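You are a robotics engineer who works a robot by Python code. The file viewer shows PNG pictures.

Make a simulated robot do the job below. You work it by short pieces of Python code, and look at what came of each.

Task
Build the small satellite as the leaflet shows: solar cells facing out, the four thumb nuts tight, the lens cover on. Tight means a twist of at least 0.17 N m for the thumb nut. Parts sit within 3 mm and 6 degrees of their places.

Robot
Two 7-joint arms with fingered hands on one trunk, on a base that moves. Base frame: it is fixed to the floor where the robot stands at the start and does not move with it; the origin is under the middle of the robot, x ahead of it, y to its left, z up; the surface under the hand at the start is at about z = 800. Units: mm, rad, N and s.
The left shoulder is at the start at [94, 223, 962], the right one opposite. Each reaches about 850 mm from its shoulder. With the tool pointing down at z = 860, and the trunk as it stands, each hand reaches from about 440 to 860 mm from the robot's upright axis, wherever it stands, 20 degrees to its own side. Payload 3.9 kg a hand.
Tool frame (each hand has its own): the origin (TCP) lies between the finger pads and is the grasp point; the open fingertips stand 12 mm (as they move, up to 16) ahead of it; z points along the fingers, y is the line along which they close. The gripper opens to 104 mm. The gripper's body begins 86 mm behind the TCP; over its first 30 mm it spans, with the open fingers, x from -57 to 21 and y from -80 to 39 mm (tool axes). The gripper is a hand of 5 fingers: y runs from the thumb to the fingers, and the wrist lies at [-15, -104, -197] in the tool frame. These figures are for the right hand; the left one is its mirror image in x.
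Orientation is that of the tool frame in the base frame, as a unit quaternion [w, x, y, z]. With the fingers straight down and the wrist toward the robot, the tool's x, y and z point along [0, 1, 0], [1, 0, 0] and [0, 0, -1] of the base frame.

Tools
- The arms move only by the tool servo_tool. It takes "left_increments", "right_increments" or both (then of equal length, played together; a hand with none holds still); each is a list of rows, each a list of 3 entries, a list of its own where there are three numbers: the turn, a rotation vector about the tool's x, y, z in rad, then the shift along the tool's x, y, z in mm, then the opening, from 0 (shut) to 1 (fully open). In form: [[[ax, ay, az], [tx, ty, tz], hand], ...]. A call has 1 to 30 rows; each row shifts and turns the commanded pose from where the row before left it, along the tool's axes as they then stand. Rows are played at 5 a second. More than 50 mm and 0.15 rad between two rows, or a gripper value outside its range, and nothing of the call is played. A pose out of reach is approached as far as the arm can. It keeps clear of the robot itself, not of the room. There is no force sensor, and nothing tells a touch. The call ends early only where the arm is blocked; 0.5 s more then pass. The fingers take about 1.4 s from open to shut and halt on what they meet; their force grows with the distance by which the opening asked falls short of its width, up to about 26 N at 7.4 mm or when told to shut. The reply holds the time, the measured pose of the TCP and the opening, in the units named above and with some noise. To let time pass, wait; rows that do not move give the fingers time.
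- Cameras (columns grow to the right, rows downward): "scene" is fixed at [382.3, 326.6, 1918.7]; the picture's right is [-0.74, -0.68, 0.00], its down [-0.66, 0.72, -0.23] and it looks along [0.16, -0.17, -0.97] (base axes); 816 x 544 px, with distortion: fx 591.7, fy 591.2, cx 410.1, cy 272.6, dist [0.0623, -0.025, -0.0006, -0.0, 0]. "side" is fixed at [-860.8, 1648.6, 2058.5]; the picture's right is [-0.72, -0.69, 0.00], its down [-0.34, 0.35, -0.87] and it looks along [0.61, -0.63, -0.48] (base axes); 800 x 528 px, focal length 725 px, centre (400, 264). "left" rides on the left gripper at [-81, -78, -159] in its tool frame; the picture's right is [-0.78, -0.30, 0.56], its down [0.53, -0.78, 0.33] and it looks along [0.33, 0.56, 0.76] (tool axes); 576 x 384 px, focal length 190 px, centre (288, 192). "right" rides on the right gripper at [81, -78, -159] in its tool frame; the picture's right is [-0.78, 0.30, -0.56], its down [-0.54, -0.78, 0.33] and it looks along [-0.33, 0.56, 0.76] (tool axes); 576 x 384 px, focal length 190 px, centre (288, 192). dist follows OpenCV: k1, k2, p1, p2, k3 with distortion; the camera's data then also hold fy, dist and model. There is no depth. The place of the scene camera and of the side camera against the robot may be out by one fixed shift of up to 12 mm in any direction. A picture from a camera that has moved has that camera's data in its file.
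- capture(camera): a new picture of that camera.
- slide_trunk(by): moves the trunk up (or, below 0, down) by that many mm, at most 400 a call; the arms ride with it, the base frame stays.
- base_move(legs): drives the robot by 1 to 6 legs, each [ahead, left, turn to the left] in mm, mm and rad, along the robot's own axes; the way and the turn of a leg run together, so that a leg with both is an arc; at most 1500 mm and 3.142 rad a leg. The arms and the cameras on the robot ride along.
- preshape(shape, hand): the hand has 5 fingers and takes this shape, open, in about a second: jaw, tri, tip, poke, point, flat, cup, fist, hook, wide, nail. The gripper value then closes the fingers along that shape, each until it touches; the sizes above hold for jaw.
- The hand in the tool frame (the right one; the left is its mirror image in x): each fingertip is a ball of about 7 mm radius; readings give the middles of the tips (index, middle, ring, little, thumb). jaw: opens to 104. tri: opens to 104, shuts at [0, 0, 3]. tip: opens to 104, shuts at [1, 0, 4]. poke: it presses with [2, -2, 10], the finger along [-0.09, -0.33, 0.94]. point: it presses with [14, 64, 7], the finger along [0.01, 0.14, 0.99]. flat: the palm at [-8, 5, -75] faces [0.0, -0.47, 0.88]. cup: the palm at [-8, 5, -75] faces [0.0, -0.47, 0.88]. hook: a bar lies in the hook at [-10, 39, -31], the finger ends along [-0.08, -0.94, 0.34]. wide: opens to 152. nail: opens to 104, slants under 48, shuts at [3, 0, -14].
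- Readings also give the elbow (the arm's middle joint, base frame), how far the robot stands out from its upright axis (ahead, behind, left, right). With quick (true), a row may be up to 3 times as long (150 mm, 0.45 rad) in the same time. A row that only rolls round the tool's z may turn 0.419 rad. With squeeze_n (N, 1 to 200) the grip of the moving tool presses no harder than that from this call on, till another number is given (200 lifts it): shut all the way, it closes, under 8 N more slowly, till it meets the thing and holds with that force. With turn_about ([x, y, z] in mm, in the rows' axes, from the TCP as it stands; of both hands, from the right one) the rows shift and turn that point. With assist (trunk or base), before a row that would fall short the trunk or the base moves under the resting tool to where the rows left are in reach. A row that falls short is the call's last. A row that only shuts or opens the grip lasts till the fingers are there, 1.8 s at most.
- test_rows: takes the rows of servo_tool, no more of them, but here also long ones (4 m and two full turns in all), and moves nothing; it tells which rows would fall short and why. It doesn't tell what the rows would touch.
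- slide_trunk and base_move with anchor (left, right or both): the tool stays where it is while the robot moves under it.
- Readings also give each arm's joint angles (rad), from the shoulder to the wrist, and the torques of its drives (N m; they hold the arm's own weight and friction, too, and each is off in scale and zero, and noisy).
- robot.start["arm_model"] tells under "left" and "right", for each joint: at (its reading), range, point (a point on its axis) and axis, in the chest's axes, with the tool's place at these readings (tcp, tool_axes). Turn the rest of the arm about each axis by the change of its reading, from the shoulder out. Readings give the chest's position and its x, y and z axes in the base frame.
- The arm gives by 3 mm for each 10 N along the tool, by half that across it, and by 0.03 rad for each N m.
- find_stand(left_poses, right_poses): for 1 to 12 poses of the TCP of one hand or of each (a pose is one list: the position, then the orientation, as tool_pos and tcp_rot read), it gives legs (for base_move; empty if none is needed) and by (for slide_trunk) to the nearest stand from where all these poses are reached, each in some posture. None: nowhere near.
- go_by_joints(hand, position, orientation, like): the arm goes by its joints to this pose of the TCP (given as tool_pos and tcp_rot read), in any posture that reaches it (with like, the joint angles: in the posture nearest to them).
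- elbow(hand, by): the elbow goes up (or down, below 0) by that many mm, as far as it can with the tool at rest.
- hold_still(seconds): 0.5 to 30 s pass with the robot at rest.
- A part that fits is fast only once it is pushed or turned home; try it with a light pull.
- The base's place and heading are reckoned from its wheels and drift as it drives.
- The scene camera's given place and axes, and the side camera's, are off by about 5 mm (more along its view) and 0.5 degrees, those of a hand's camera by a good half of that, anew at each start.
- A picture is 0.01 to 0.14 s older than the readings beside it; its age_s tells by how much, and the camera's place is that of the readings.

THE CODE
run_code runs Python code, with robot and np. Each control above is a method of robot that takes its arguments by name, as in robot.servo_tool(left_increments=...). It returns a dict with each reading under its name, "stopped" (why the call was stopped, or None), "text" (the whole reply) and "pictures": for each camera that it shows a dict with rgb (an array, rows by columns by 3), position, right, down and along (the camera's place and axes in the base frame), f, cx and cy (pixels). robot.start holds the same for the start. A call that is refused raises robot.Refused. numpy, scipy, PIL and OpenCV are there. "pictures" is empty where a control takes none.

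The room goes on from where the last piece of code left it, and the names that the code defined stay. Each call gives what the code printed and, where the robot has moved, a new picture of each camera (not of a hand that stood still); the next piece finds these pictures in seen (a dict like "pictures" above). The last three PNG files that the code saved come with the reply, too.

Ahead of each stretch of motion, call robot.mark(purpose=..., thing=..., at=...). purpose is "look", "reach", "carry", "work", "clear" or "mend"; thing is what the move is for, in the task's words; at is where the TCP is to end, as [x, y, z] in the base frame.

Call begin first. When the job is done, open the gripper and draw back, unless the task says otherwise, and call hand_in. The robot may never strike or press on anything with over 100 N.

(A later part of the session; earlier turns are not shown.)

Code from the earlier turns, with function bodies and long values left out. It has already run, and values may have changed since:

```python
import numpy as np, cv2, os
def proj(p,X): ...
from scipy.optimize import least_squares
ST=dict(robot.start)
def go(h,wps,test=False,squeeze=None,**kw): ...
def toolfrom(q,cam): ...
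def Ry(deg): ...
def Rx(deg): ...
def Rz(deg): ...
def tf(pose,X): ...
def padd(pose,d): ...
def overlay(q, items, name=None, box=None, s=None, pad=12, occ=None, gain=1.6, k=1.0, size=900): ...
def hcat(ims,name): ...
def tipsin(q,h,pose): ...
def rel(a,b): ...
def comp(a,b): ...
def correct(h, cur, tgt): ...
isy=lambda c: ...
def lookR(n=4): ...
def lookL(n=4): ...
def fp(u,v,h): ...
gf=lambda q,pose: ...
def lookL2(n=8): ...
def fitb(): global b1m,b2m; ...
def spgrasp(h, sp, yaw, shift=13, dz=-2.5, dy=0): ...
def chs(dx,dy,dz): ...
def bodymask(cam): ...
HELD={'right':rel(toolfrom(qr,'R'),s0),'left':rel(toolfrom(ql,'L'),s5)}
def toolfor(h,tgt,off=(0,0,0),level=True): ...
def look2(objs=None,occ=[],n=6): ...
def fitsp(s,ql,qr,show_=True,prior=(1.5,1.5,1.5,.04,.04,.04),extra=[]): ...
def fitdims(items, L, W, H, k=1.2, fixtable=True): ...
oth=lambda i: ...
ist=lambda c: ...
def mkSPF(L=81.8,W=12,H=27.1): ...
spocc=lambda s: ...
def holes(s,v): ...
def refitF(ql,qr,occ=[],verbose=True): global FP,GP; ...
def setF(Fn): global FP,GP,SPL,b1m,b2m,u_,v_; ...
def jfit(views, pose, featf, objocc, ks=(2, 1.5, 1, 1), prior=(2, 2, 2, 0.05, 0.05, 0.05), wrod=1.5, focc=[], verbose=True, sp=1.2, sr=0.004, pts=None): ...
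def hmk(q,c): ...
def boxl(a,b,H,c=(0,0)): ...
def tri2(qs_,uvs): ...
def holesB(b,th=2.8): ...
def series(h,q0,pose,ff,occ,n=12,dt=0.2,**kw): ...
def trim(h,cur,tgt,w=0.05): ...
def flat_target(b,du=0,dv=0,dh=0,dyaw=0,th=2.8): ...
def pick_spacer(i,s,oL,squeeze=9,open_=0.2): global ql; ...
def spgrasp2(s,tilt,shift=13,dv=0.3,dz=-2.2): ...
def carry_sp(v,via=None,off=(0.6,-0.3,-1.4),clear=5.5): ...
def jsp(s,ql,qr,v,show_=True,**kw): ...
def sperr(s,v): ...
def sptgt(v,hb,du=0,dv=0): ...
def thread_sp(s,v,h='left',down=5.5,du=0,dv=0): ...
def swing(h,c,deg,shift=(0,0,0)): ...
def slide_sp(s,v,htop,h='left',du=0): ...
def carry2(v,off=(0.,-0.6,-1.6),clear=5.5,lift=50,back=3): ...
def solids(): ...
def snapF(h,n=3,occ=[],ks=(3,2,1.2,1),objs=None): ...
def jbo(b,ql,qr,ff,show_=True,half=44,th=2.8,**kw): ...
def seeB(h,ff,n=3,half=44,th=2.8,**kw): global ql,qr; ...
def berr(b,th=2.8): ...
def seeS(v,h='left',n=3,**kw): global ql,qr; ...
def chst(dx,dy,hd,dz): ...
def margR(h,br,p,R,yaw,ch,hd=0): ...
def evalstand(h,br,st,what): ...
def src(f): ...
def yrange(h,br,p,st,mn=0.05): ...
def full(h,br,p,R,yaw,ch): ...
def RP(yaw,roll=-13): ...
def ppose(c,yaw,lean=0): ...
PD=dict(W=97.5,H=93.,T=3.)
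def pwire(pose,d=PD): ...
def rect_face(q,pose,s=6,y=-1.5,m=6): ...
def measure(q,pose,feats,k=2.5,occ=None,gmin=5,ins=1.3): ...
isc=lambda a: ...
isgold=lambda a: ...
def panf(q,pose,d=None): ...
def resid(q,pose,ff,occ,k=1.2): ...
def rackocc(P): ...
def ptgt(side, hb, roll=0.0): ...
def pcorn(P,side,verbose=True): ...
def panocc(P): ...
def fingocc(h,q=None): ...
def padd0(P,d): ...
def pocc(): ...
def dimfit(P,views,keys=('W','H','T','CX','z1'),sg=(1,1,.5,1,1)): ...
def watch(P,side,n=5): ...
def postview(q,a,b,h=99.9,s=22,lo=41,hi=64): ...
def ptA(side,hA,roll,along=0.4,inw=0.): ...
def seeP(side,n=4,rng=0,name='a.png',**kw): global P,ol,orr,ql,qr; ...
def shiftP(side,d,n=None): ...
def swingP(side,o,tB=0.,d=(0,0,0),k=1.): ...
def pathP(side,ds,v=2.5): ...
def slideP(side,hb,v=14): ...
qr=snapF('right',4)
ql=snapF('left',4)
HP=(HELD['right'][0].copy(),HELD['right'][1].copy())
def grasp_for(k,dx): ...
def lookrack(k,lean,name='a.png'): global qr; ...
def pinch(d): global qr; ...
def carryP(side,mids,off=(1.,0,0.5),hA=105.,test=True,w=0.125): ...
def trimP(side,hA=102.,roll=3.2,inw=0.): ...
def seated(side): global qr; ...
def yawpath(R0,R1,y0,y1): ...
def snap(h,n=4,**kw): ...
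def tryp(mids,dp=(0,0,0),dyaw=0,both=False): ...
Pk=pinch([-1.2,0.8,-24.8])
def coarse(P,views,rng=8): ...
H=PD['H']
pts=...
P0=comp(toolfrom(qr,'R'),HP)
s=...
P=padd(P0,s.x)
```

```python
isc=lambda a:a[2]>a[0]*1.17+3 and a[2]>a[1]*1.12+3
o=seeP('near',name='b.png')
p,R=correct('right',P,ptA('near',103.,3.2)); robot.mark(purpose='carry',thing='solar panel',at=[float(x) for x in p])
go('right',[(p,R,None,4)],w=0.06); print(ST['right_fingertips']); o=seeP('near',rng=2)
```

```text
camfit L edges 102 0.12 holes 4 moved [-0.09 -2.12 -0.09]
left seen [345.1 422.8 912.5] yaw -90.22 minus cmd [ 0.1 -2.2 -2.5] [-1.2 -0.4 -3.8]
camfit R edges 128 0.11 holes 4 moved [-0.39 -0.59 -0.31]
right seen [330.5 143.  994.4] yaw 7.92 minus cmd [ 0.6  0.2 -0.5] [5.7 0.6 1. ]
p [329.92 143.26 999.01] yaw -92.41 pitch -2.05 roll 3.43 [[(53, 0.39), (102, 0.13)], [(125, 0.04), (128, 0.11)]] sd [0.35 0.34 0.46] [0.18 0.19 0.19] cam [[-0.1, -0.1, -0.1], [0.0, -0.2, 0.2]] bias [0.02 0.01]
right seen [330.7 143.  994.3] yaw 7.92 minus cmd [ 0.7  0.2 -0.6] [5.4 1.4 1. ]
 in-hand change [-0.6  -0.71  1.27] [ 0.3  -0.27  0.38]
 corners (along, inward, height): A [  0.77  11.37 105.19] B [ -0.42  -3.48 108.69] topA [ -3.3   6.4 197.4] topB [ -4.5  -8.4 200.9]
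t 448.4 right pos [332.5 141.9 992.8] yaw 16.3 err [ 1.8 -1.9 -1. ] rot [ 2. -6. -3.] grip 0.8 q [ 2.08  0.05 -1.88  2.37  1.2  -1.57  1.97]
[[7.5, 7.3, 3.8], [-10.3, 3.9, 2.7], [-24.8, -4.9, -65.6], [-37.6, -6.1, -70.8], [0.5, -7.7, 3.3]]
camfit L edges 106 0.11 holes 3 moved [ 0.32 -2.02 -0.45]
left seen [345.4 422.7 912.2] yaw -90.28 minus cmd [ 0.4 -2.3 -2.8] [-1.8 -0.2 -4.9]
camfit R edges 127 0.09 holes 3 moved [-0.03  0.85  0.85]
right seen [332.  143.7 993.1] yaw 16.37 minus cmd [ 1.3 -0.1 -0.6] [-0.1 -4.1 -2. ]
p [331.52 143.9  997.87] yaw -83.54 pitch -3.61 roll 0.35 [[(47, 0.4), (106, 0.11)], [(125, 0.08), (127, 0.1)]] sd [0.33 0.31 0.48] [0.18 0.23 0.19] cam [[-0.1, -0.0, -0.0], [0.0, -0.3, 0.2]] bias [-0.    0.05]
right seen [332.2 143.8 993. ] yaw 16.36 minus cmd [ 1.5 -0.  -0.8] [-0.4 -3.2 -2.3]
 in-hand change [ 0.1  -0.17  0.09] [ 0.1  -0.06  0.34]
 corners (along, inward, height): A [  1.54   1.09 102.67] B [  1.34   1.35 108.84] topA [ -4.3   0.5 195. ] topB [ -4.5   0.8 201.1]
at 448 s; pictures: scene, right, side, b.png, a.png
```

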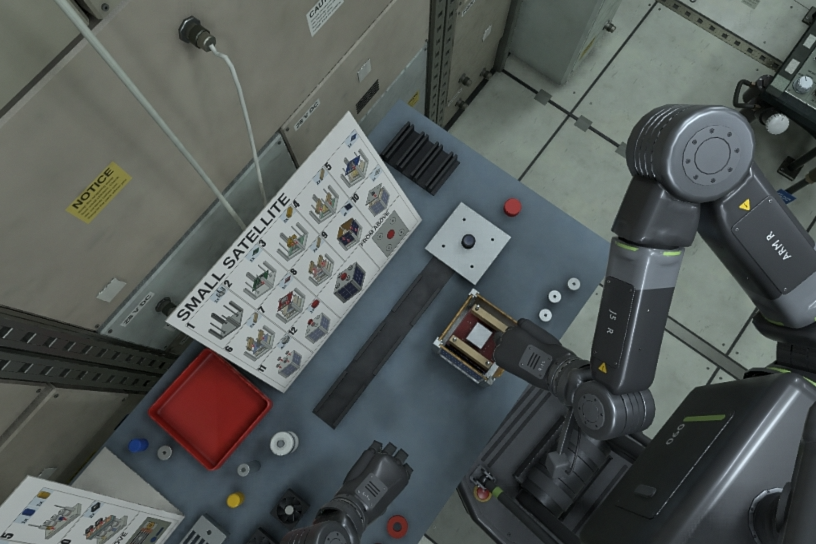

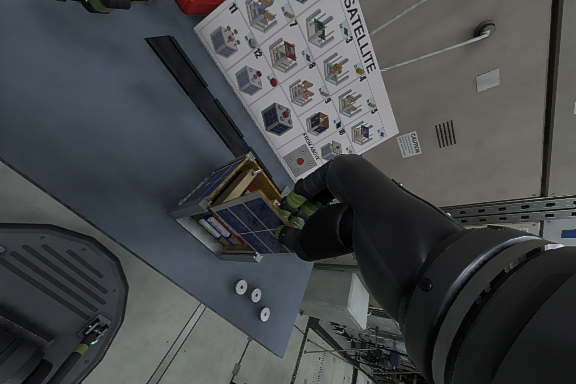

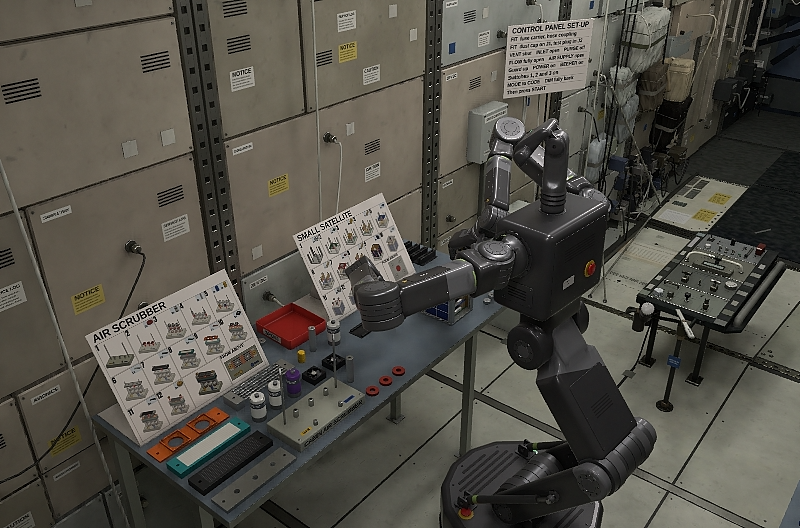

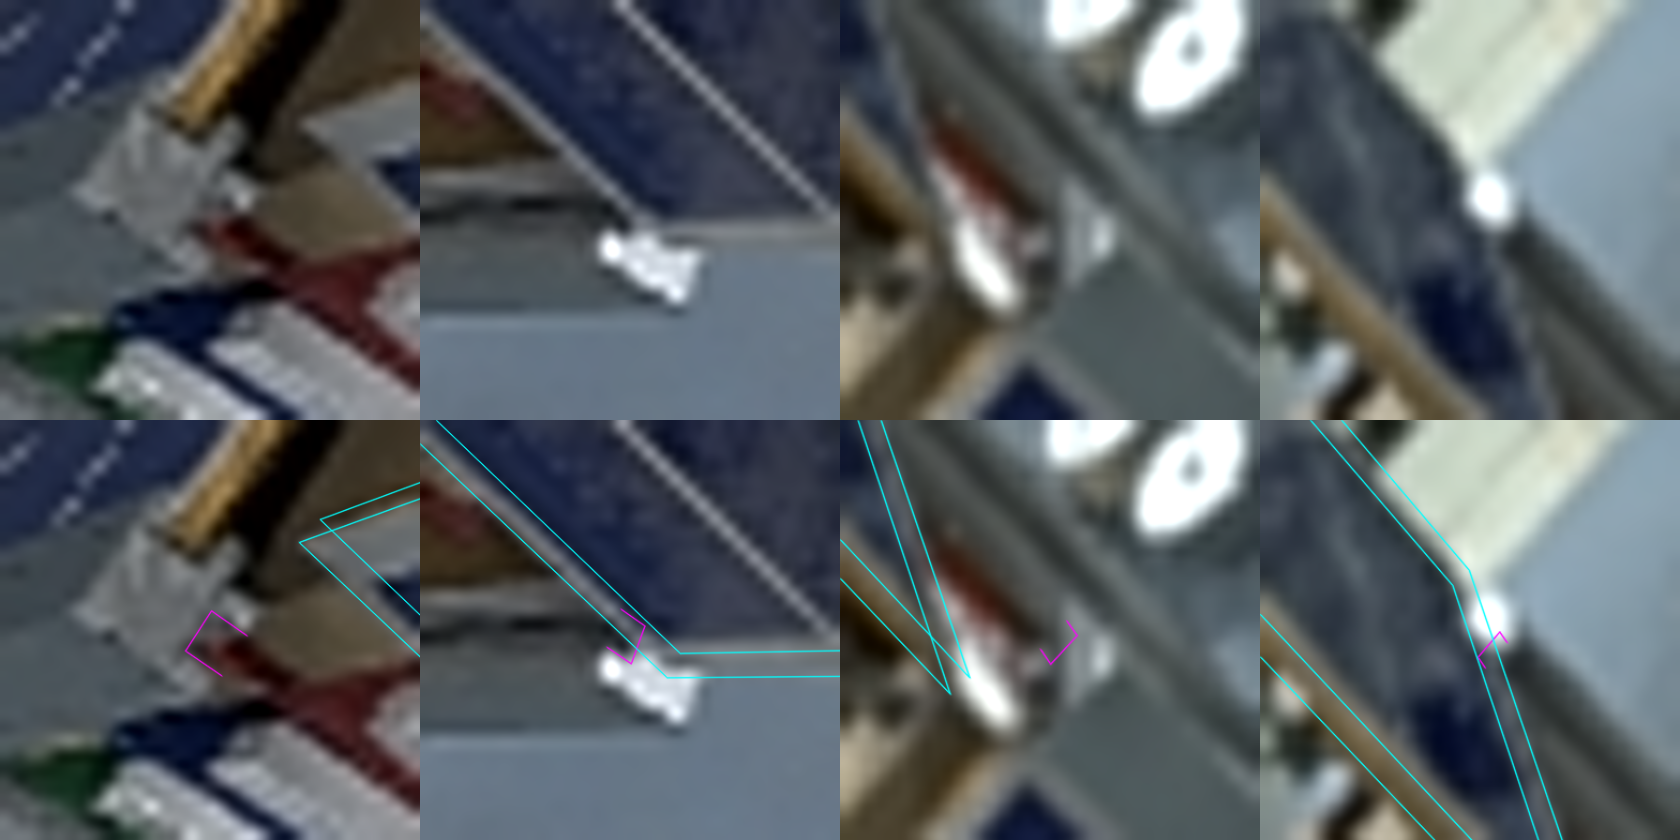

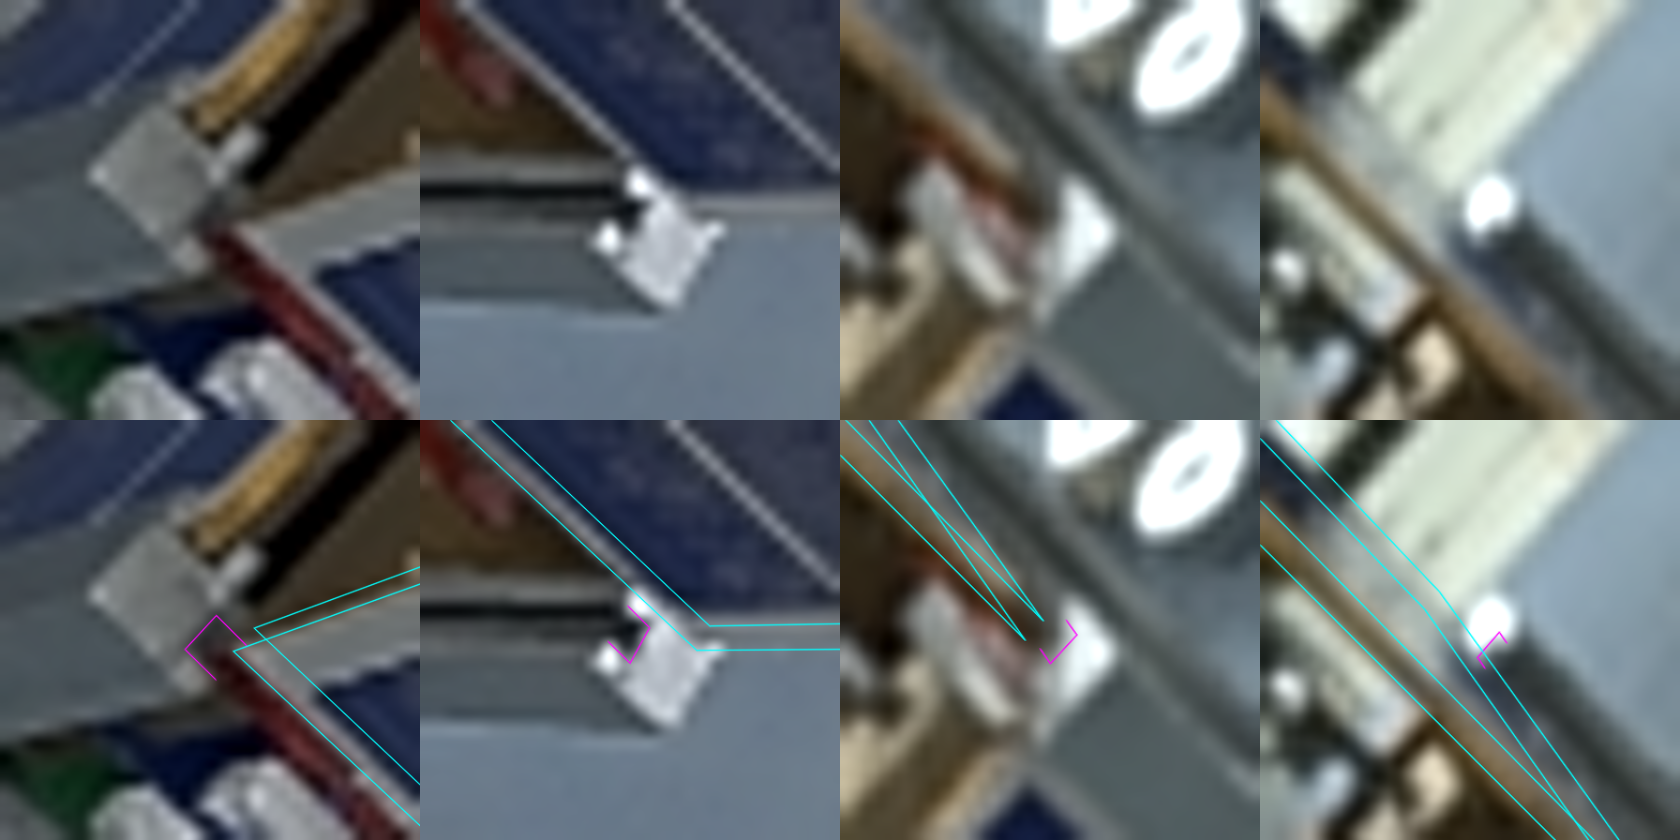

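```python
_panf0=panf
def panf(q,pose,d=None):
    F=_panf0(q,pose,d); c=(q['position']-pose[0])@pose[1]
    if abs(c[1])<0.2*np.linalg.norm(c): F=[f for f in F if f['name'] in('wg','go','top')]
    return F
o=seeP('near',name='b.png')
shiftP('near',[0.5-o[0][0],-0.9*o[0][1],-0.6])
o=seeP('near',rng=2)
```

```text
camfit L edges 107 0.12 holes 3 moved [ 0.35 -2.16 -0.54]
left seen [345.4 422.5 912.1] yaw -90.28 minus cmd [ 0.4 -2.5 -2.9] [-1.8 -0.1 -4.9]
camfit R edges 127 0.09 holes 3 moved [-0.03  0.83  0.85]
right seen [332.  143.7 993.1] yaw 16.37 minus cmd [ 1.3 -0.1 -0.7] [-0.1 -4.1 -2. ]
p [331.65 143.81 997.65] yaw -83.66 pitch -3.63 roll 0.36 [[(36, 0.29), (107, 0.11)], [(123, 0.08), (127, 0.1)]] sd [0.39 0.32 0.51] [0.18 0.25 0.2 ] cam [[-0.1, -0.1, -0.1], [0.0, -0.3, 0.2]] bias [0.04 0.02]
right seen [332.2 143.8 993. ] yaw 16.35 minus cmd [ 1.5 -0.  -0.7] [-0.5 -3.3 -2.4]
 in-hand change [ 0.09  0.14 -0.24] [-0.01 -0.02 -0.12]
 corners (along, inward, height): A [  1.67   1.32 102.44] B [  1.47   1.36 108.64] topA [ -4.2   0.7 194.7] topB [ -4.4   0.8 200.9]
t 449.4 right pos [330.7 143.5 991.9] yaw 16.3 err [ 1.3 -1.3 -1.3] rot [ 1. -3. -4.] grip 0.6 q [ 2.07  0.04 -1.88  2.37  1.2  -1.58  1.98]
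camfit L edges 107 0.14 holes 4 moved [-0.18 -1.88 -0.09]
left seen [345.  423.1 912.5] yaw -90.20 minus cmd [-0.  -1.9 -2.5] [-1.4 -0.1 -3.4]
camfit R edges 116 0.09 holes 3 moved [-0.14  0.7   0.46]
right seen [330.3 144.9 992.8] yaw 16.21 minus cmd [ 1.   0.2 -0.4] [ 0.8 -4.1 -4.9]
p [329.96 144.89 997.59] yaw -82.92 pitch -3.41 roll 0.09 [[(30, 0.49), (107, 0.14)], [(123, 0.08), (117, 0.08)]] sd [0.38 0.32 0.53] [0.18 0.23 0.2 ] cam [[-0.1, -0.1, -0.1], [0.1, -0.3, 0.3]] bias [0.03 0.02]
right seen [330.6 144.9 992.6] yaw 16.18 minus cmd [ 1.2  0.2 -0.6] [ 0.6 -3.1 -5.3]
 in-hand change [ 0.13 -0.07  0.36] [-0.2   0.16  0.91]
 corners (along, inward, height): A [  0.05  -1.23 102.54] B [ -0.13   0.08 108.37] topA [ -5.5  -1.5 194.9] topB [ -5.6  -0.1 200.7]
at 449 s; pictures: scene, side, b.png, a.png
```

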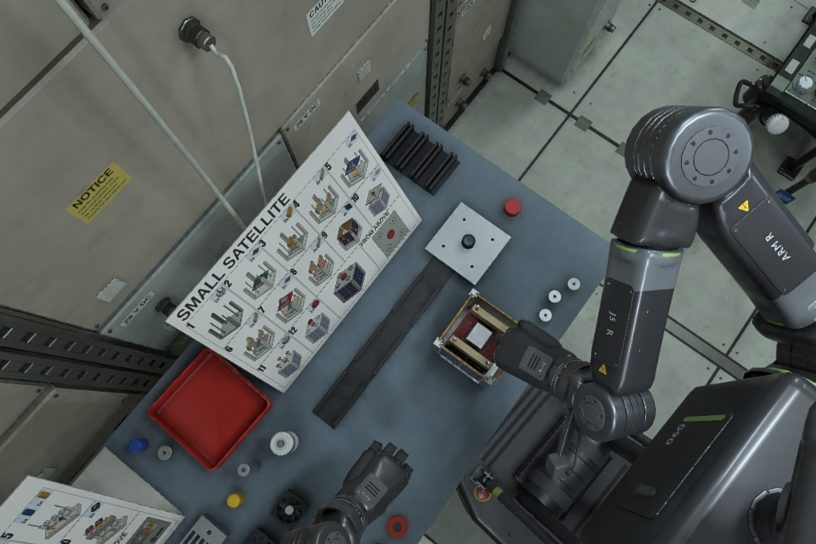

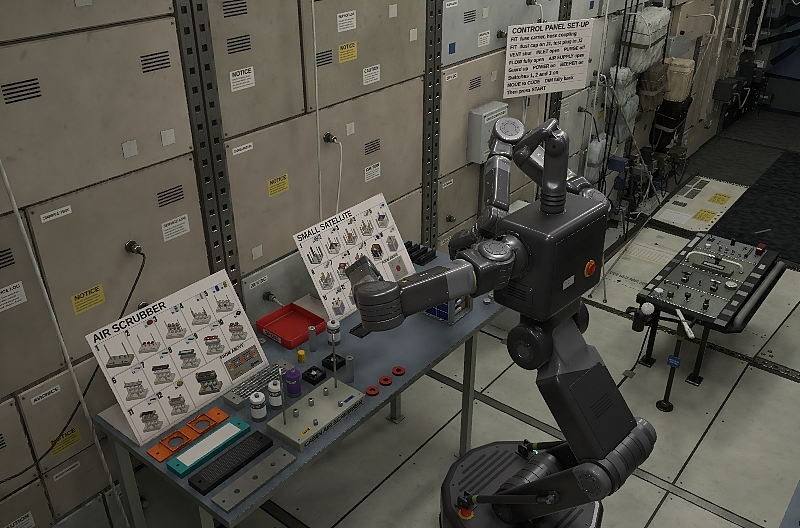

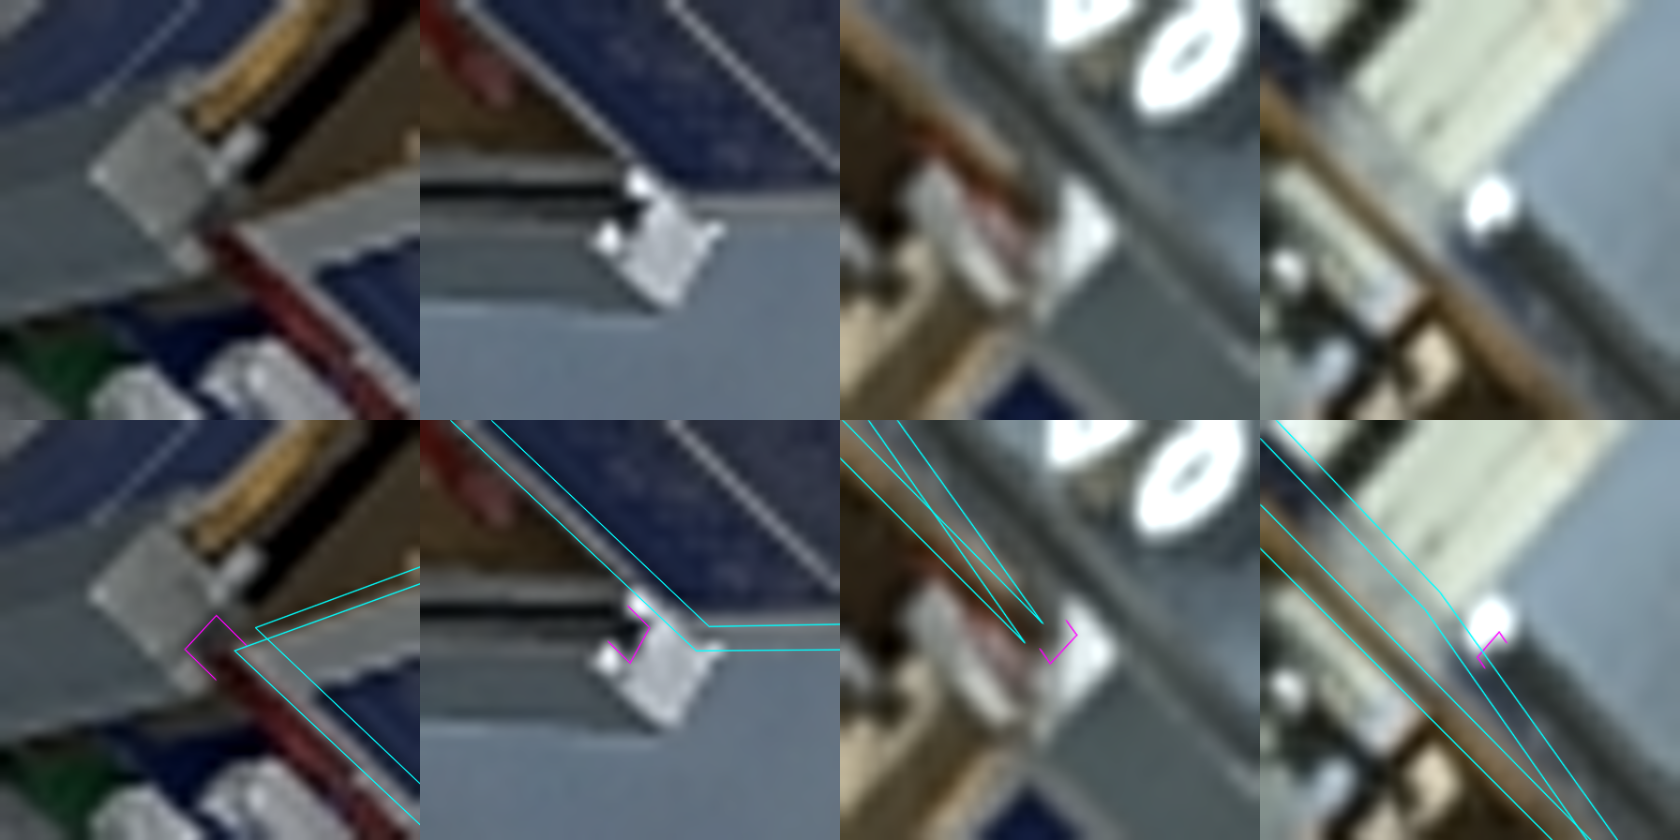

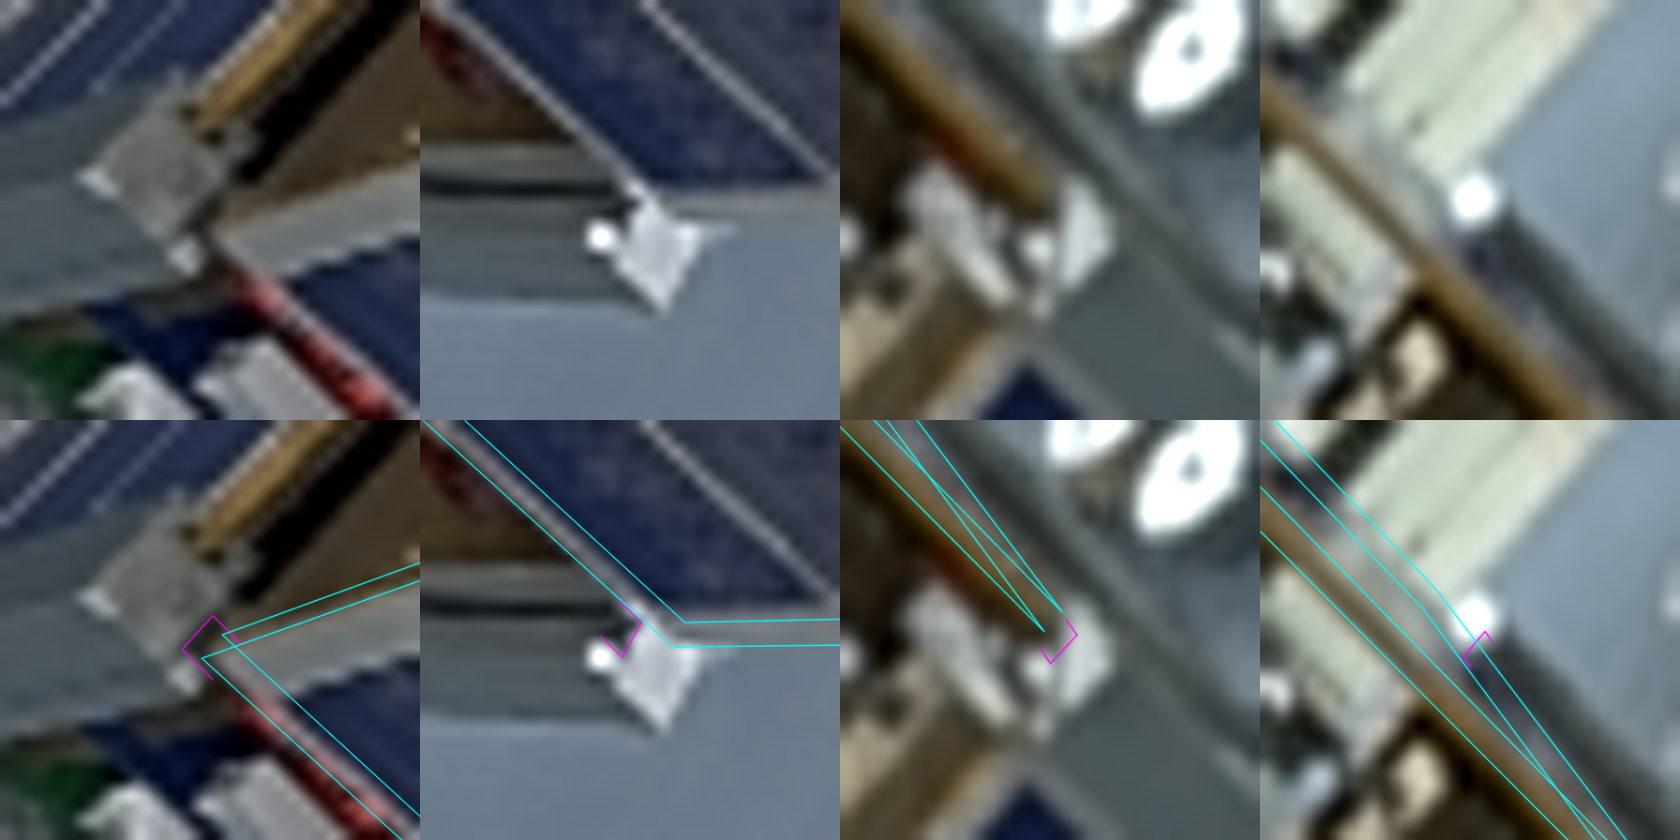

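```python
shiftP('near',[0.3,0.9,-1.0])
o=seeP('near',rng=2)
```

```text
t 450.2 right pos [331.7 143.  992.1] yaw 16.3 err [ 1.4 -1.6 -0.1] rot [ 1. -3. -4.] grip 0.6 q [ 2.07  0.04 -1.88  2.37  1.2  -1.58  1.98]
camfit L edges 106 0.11 holes 4 moved [-0.32 -2.27 -0.39]
left seen [344.8 422.7 912.2] yaw -90.17 minus cmd [-0.2 -2.3 -2.8] [-1.6  0.1 -3. ]
camfit R edges 127 0.08 holes 3 moved [-0.33 -0.84 -0.08]
right seen [331.  145.7 991.8] yaw 16.27 minus cmd [ 0.7  1.1 -0.4] [ 1.3 -4.1 -3.8]
p [330.74 145.48 996.4 ] yaw -82.79 pitch -3.32 roll 0.07 [[(29, 0.35), (107, 0.12)], [(124, 0.08), (127, 0.07)]] sd [0.37 0.32 0.5 ] [0.18 0.24 0.19] cam [[-0.1, -0.1, -0.0], [0.2, -0.0, 0.1]] bias [0.04 0.02]
right seen [331.1 145.7 991.8] yaw 16.30 minus cmd [ 0.8  1.1 -0.4] [ 1.5 -3.5 -3.3]
 in-hand change [ 0.15  0.26 -0.35] [-0.05  0.04  0.01]
 corners (along, inward, height): A [ -0.6   -0.53 101.42] B [ -0.78   1.   107.09] topA [ -6.   -0.7 193.7] topB [ -6.1   0.8 199.4]
at 450 s; pictures: scene, side, a.png
```

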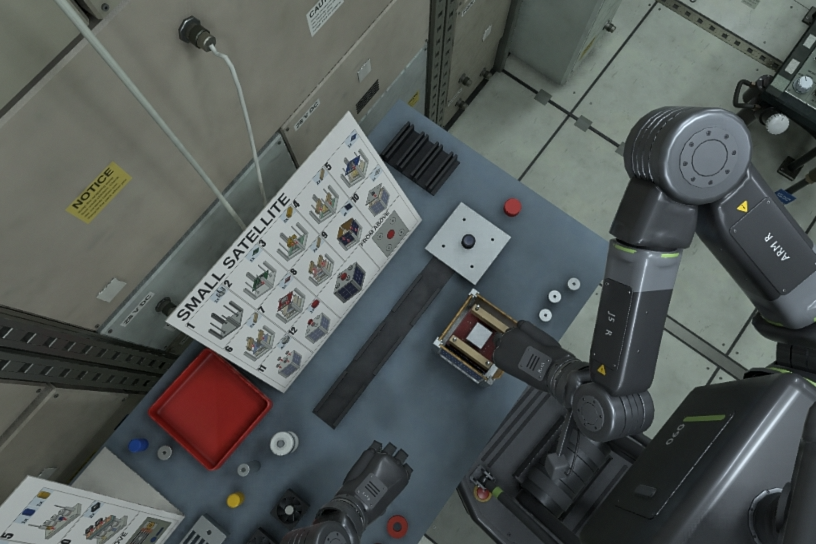

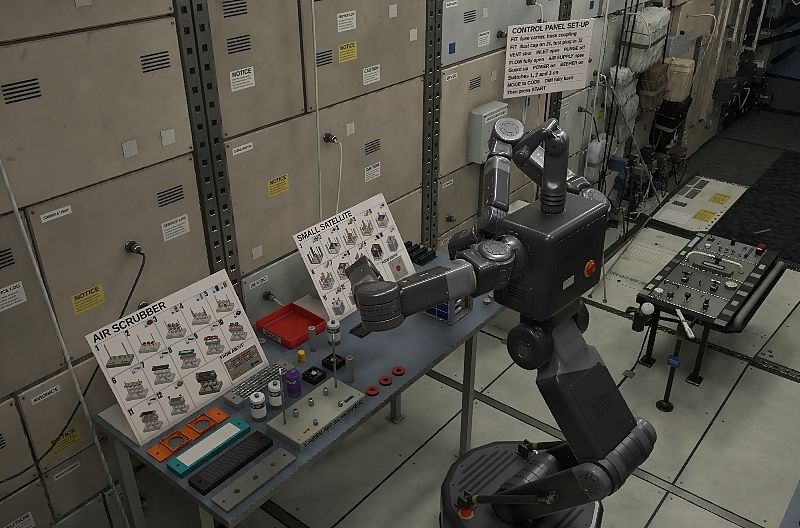

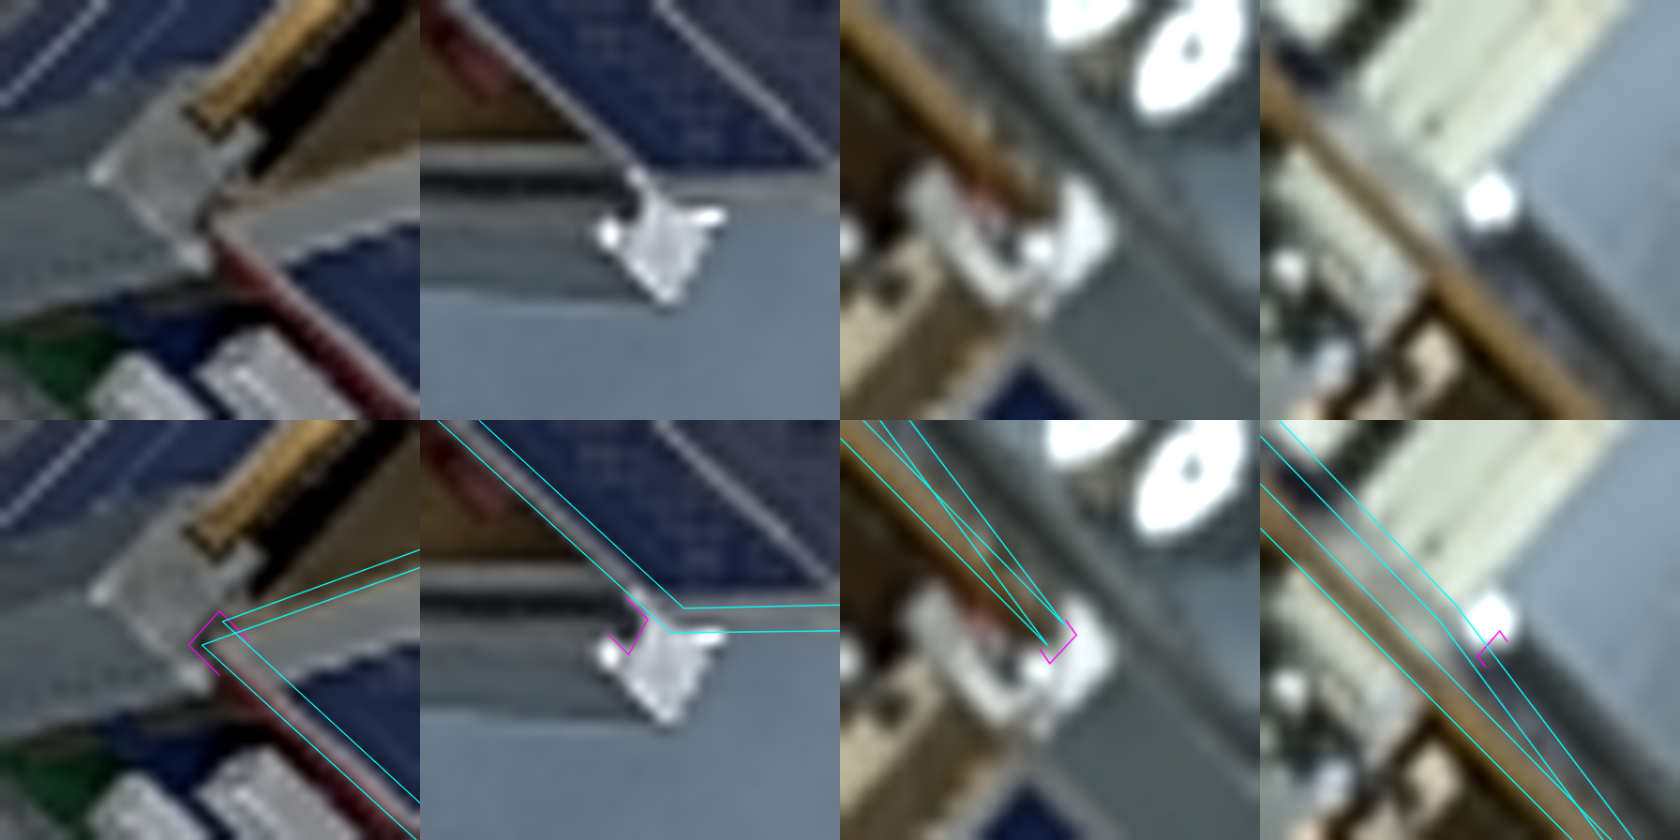

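```python
pathP('near',[[0.9,0.45,0.],[0.9,0.45,-3.8]],1.5)
o=seeP('near',rng=2)
```

```text
t 451.4 right pos [332.  143.3 987. ] yaw 16.3 err [ 1.1 -0.5 -1.4] rot [ 1. -3. -4.] grip 0.8 q [ 2.06  0.04 -1.9   2.37  1.18 -1.57  1.98]
camfit L edges 105 0.14 holes 4 moved [-0.03 -2.17 -0.35]
left seen [345.1 422.7 912.3] yaw -90.23 minus cmd [ 0.1 -2.3 -2.7] [-1.5 -0.3 -4. ]
camfit R edges 122 0.09 holes 3 moved [ 1.54 -0.12  0.55]
right seen [332.3 144.8 988. ] yaw 16.19 minus cmd [ 1.5  1.1 -0.4] [ 0.3 -2.9 -5.3]
p [331.64 144.76 993.29] yaw -83.17 pitch -3.35 roll -0.15 [[(24, 0.32), (106, 0.14)], [(123, 0.09), (123, 0.07)]] sd [0.4  0.31 0.52] [0.18 0.24 0.2 ] cam [[-0.1, -0.1, -0.1], [0.2, -0.2, 0.3]] bias [ 0.02 -0.05]
right seen [332.6 144.8 987.9] yaw 16.17 minus cmd [ 1.7  1.  -0.5] [ 0.5 -1.7 -5.5]
 in-hand change [-0.21 -0.6   0.81] [-0.12  0.02 -0.26]
 corners (along, inward, height): A [ 0.27  0.22 98.3 ] B [  0.09   1.1  104.02] topA [ -5.1   0.4 190.6] topB [ -5.3   1.3 196.3]
at 451 s; pictures: scene, right, side, a.png
```

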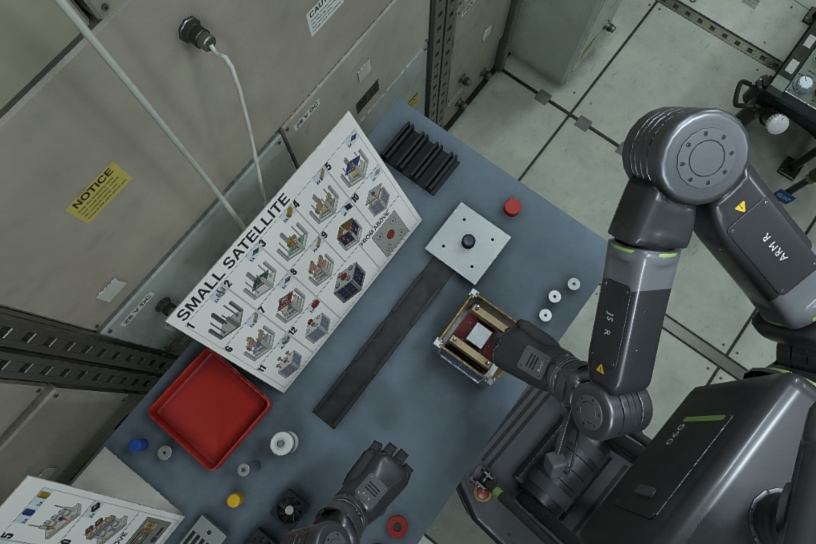

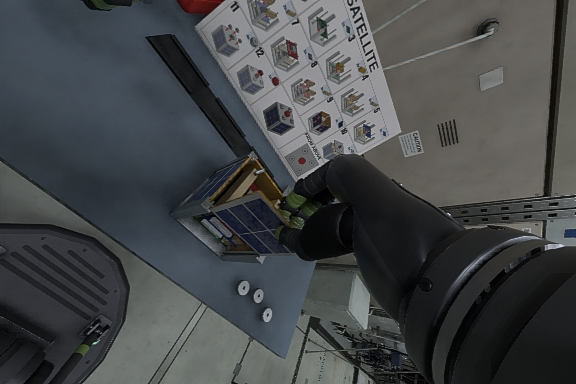

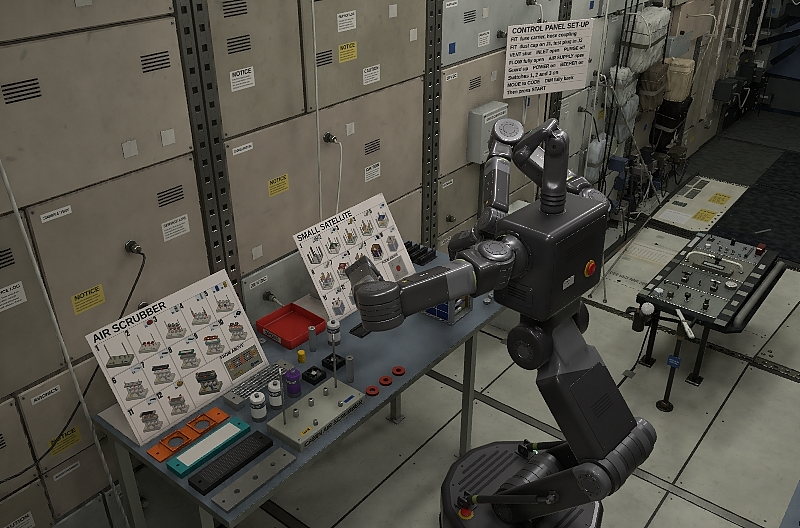

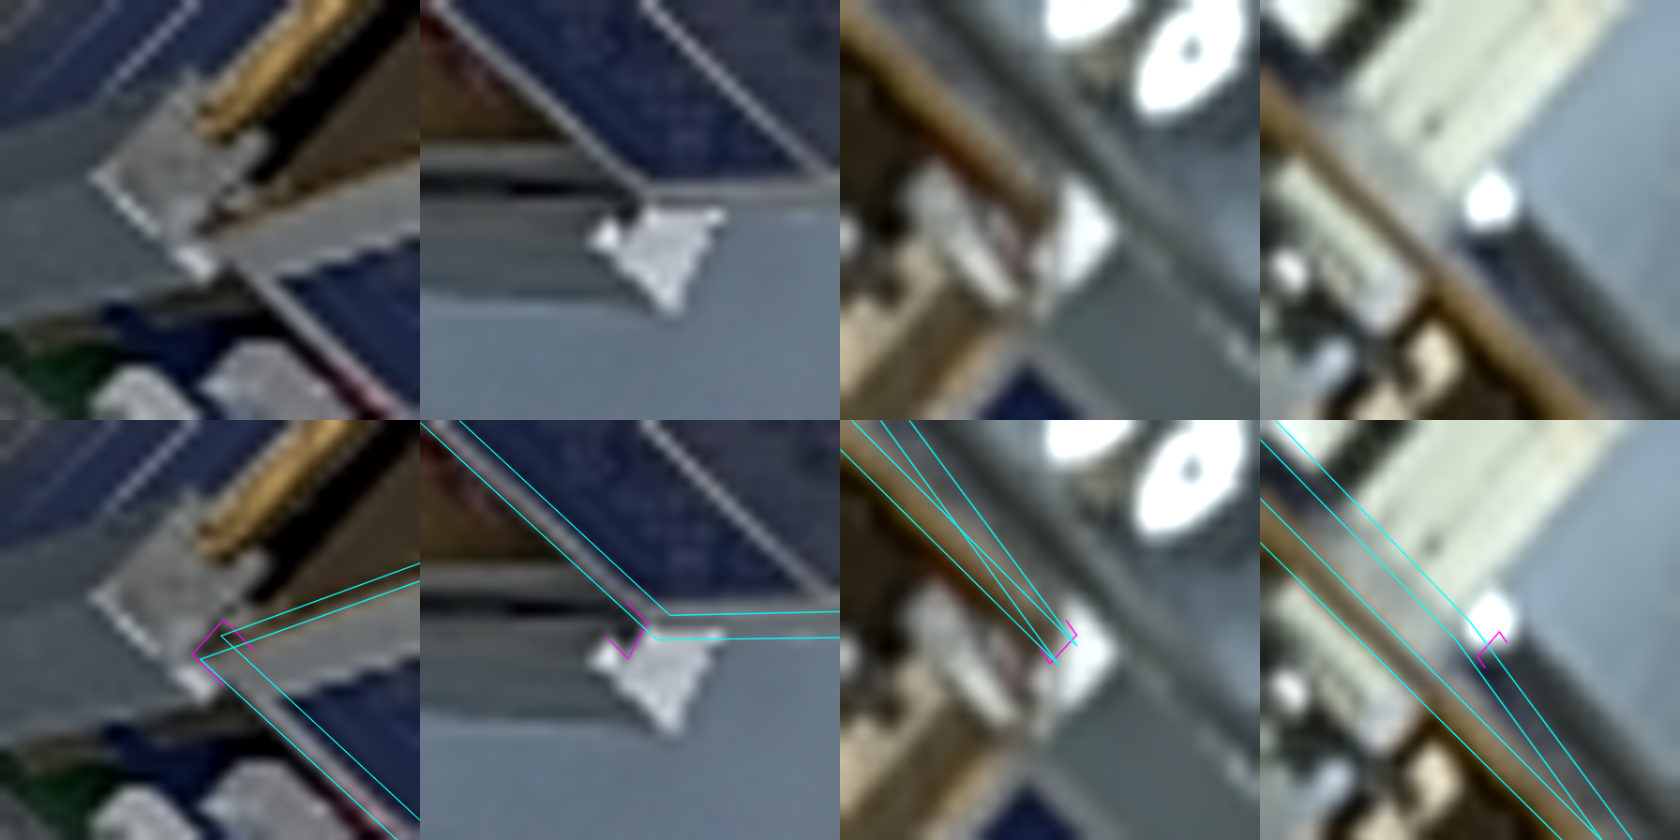

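```python
swingP('near',o,0.,(0.,-0.3,-2.3))
o=seeP('near',rng=2)
```

```text
t 452.1 right pos [331.5 142.1 984.4] yaw 16.3 err [ 1.3 -1.6 -1.7] rot [ 1. -3.  4.] grip 1.1 q [ 2.06  0.04 -1.9   2.37  1.18 -1.58  1.99]
camfit L edges 109 0.12 holes 4 moved [-0.3  -2.04 -0.36]
left seen [344.9 422.9 912.3] yaw -90.19 minus cmd [-0.1 -2.1 -2.7] [-1.6 -0.4 -3.3]
camfit R edges 118 0.07 holes 3 moved [ 1.21  1.39 -0.41]
right seen [330.9 144.5 985.5] yaw 16.25 minus cmd [ 0.7  0.8 -0.6] [ 0.5 -3.6  4. ]
p [330.14 144.21 990.78] yaw -83.45 pitch -4.47 roll 0.70 [[(34, 0.3), (109, 0.13)], [(126, 0.08), (119, 0.07)]] sd [0.38 0.3  0.52] [0.17 0.24 0.2 ] cam [[-0.2, 0.0, -0.1], [-0.0, -0.5, 0.4]] bias [ 0.02 -0.03]
right seen [331.2 144.5 985.2] yaw 16.22 minus cmd [ 1.   0.9 -0.9] [-0.3 -2.3  3.5]
 in-hand change [ 0.32 -0.16  0.09] [ 0.8  -1.07 -0.32]
 corners (along, inward, height): A [ 2.5   0.25 94.96] B [  2.2    0.66 102.58] topA [ -4.7  -0.9 187.1] topB [ -5.   -0.5 194.8]
at 452 s; pictures: scene, side, a.png
```

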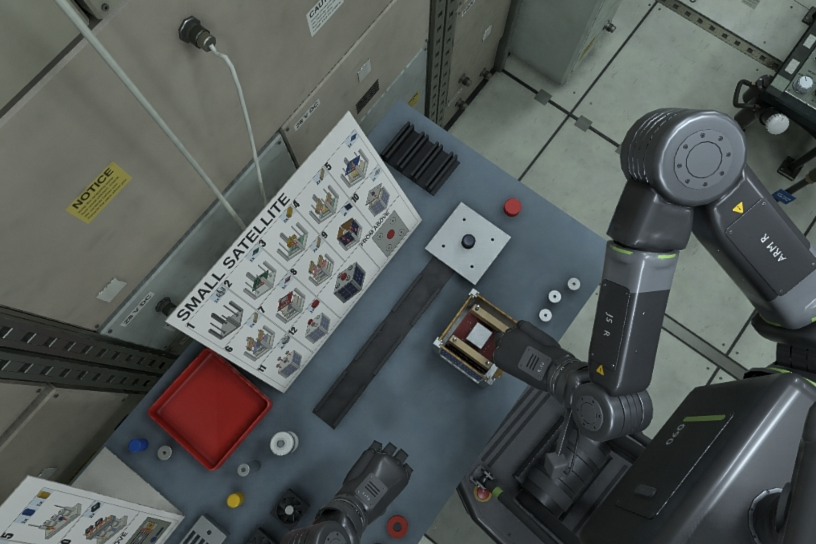

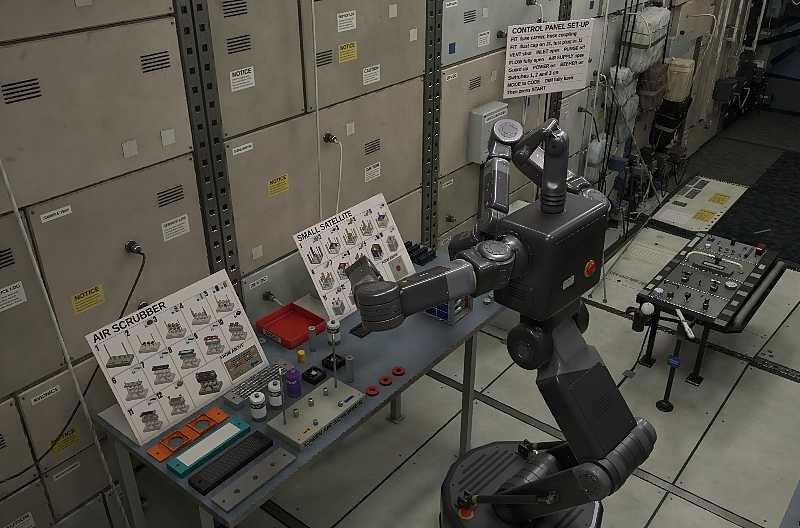

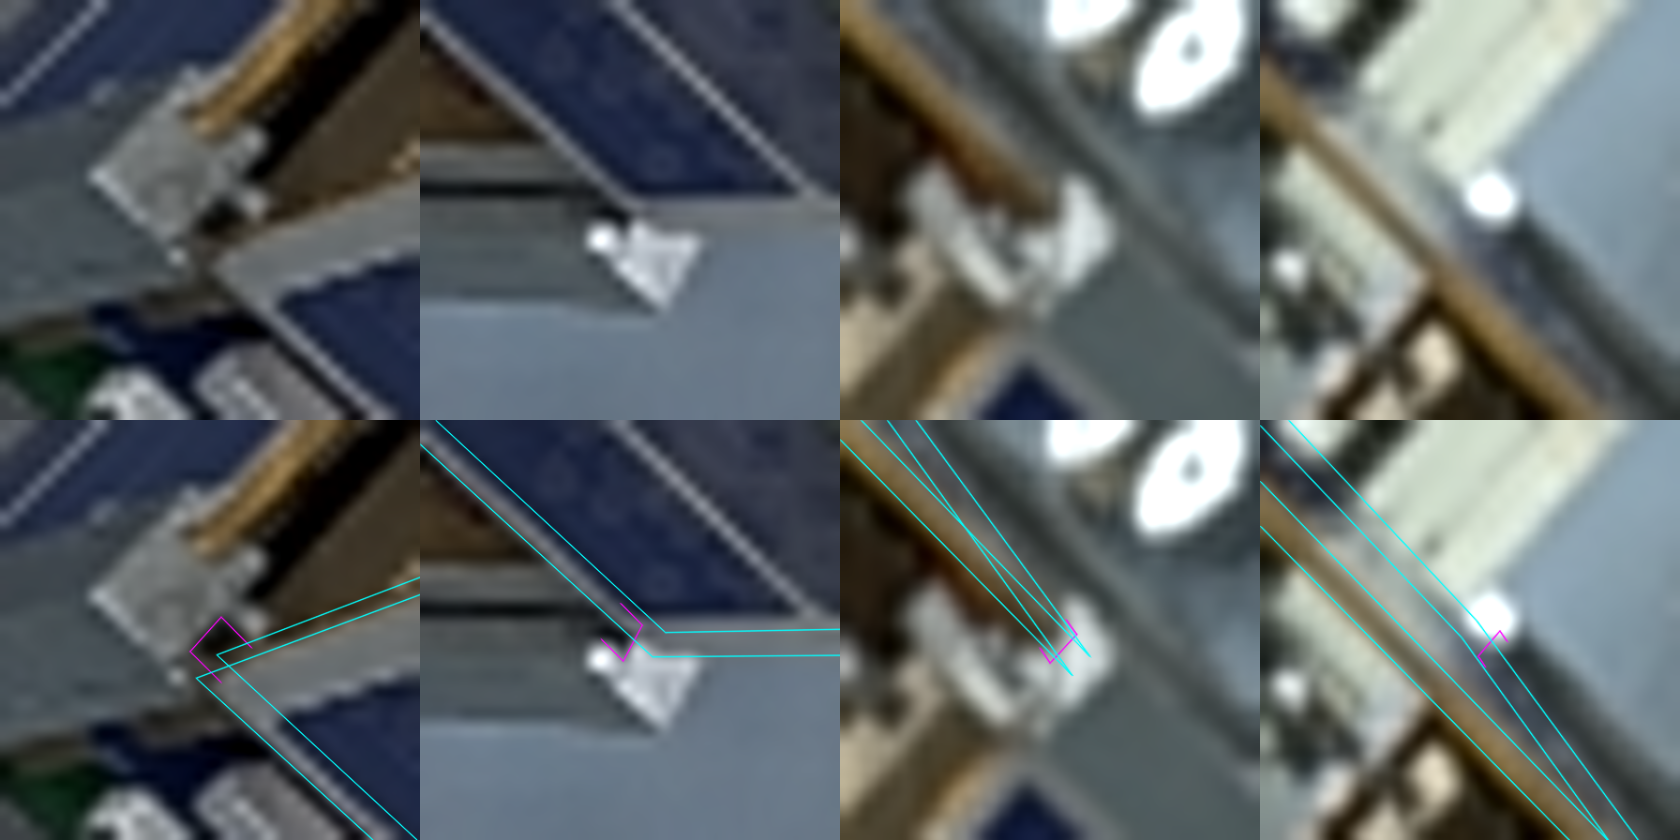

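```python
p,R=correct('right',P,ptA('near',95.6,3.4,along=0.2,inw=0.)); go('right',[(p,R,None,3)],w=0.03)
o=seeP('near',rng=2)
```

```text
t 452.7 right pos [331.7 143.6 984.3] yaw 15.7 err [ 0.9 -0.8 -1.6] rot [-0. -2.  0.] grip 1.1 q [ 2.05  0.05 -1.9   2.37  1.18 -1.56  1.98]
camfit L edges 111 0.1 holes 4 moved [-0.38 -2.47 -0.56]
left seen [344.9 422.6 912.1] yaw -90.18 minus cmd [-0.1 -2.4 -2.9] [-1.5 -0.6 -3.1]
camfit R edges 122 0.07 holes 0 moved [ 1.22  0.94 -0.98]
right seen [331.8 144.8 984.8] yaw 15.89 minus cmd [ 1.   0.4 -1.1] [-4.2 -5.4  3. ]
p [331.01 144.75 990.3 ] yaw -83.76 pitch -4.08 roll -0.01 [[(30, 0.41), (110, 0.11)], [(120, 0.07), (123, 0.08)]] sd [0.41 0.32 0.53] [0.18 0.25 0.2 ] cam [[-0.1, -0.1, -0.0], [-0.5, -0.7, -0.3]] bias [ 0.02 -0.04]
right seen [331.7 145.2 985.1] yaw 15.89 minus cmd [ 1.   0.9 -0.9] [-7.5 -5.1  3.1]
 in-hand change [ 0.1   0.28 -0.32] [-0.12 -0.25 -0.04]
 corners (along, inward, height): A [ 1.41  0.27 94.76] B [  1.16   0.14 101.72] topA [ -5.2   0.3 187. ] topB [ -5.4   0.2 194. ]
at 453 s; pictures: scene, side, a.png
```

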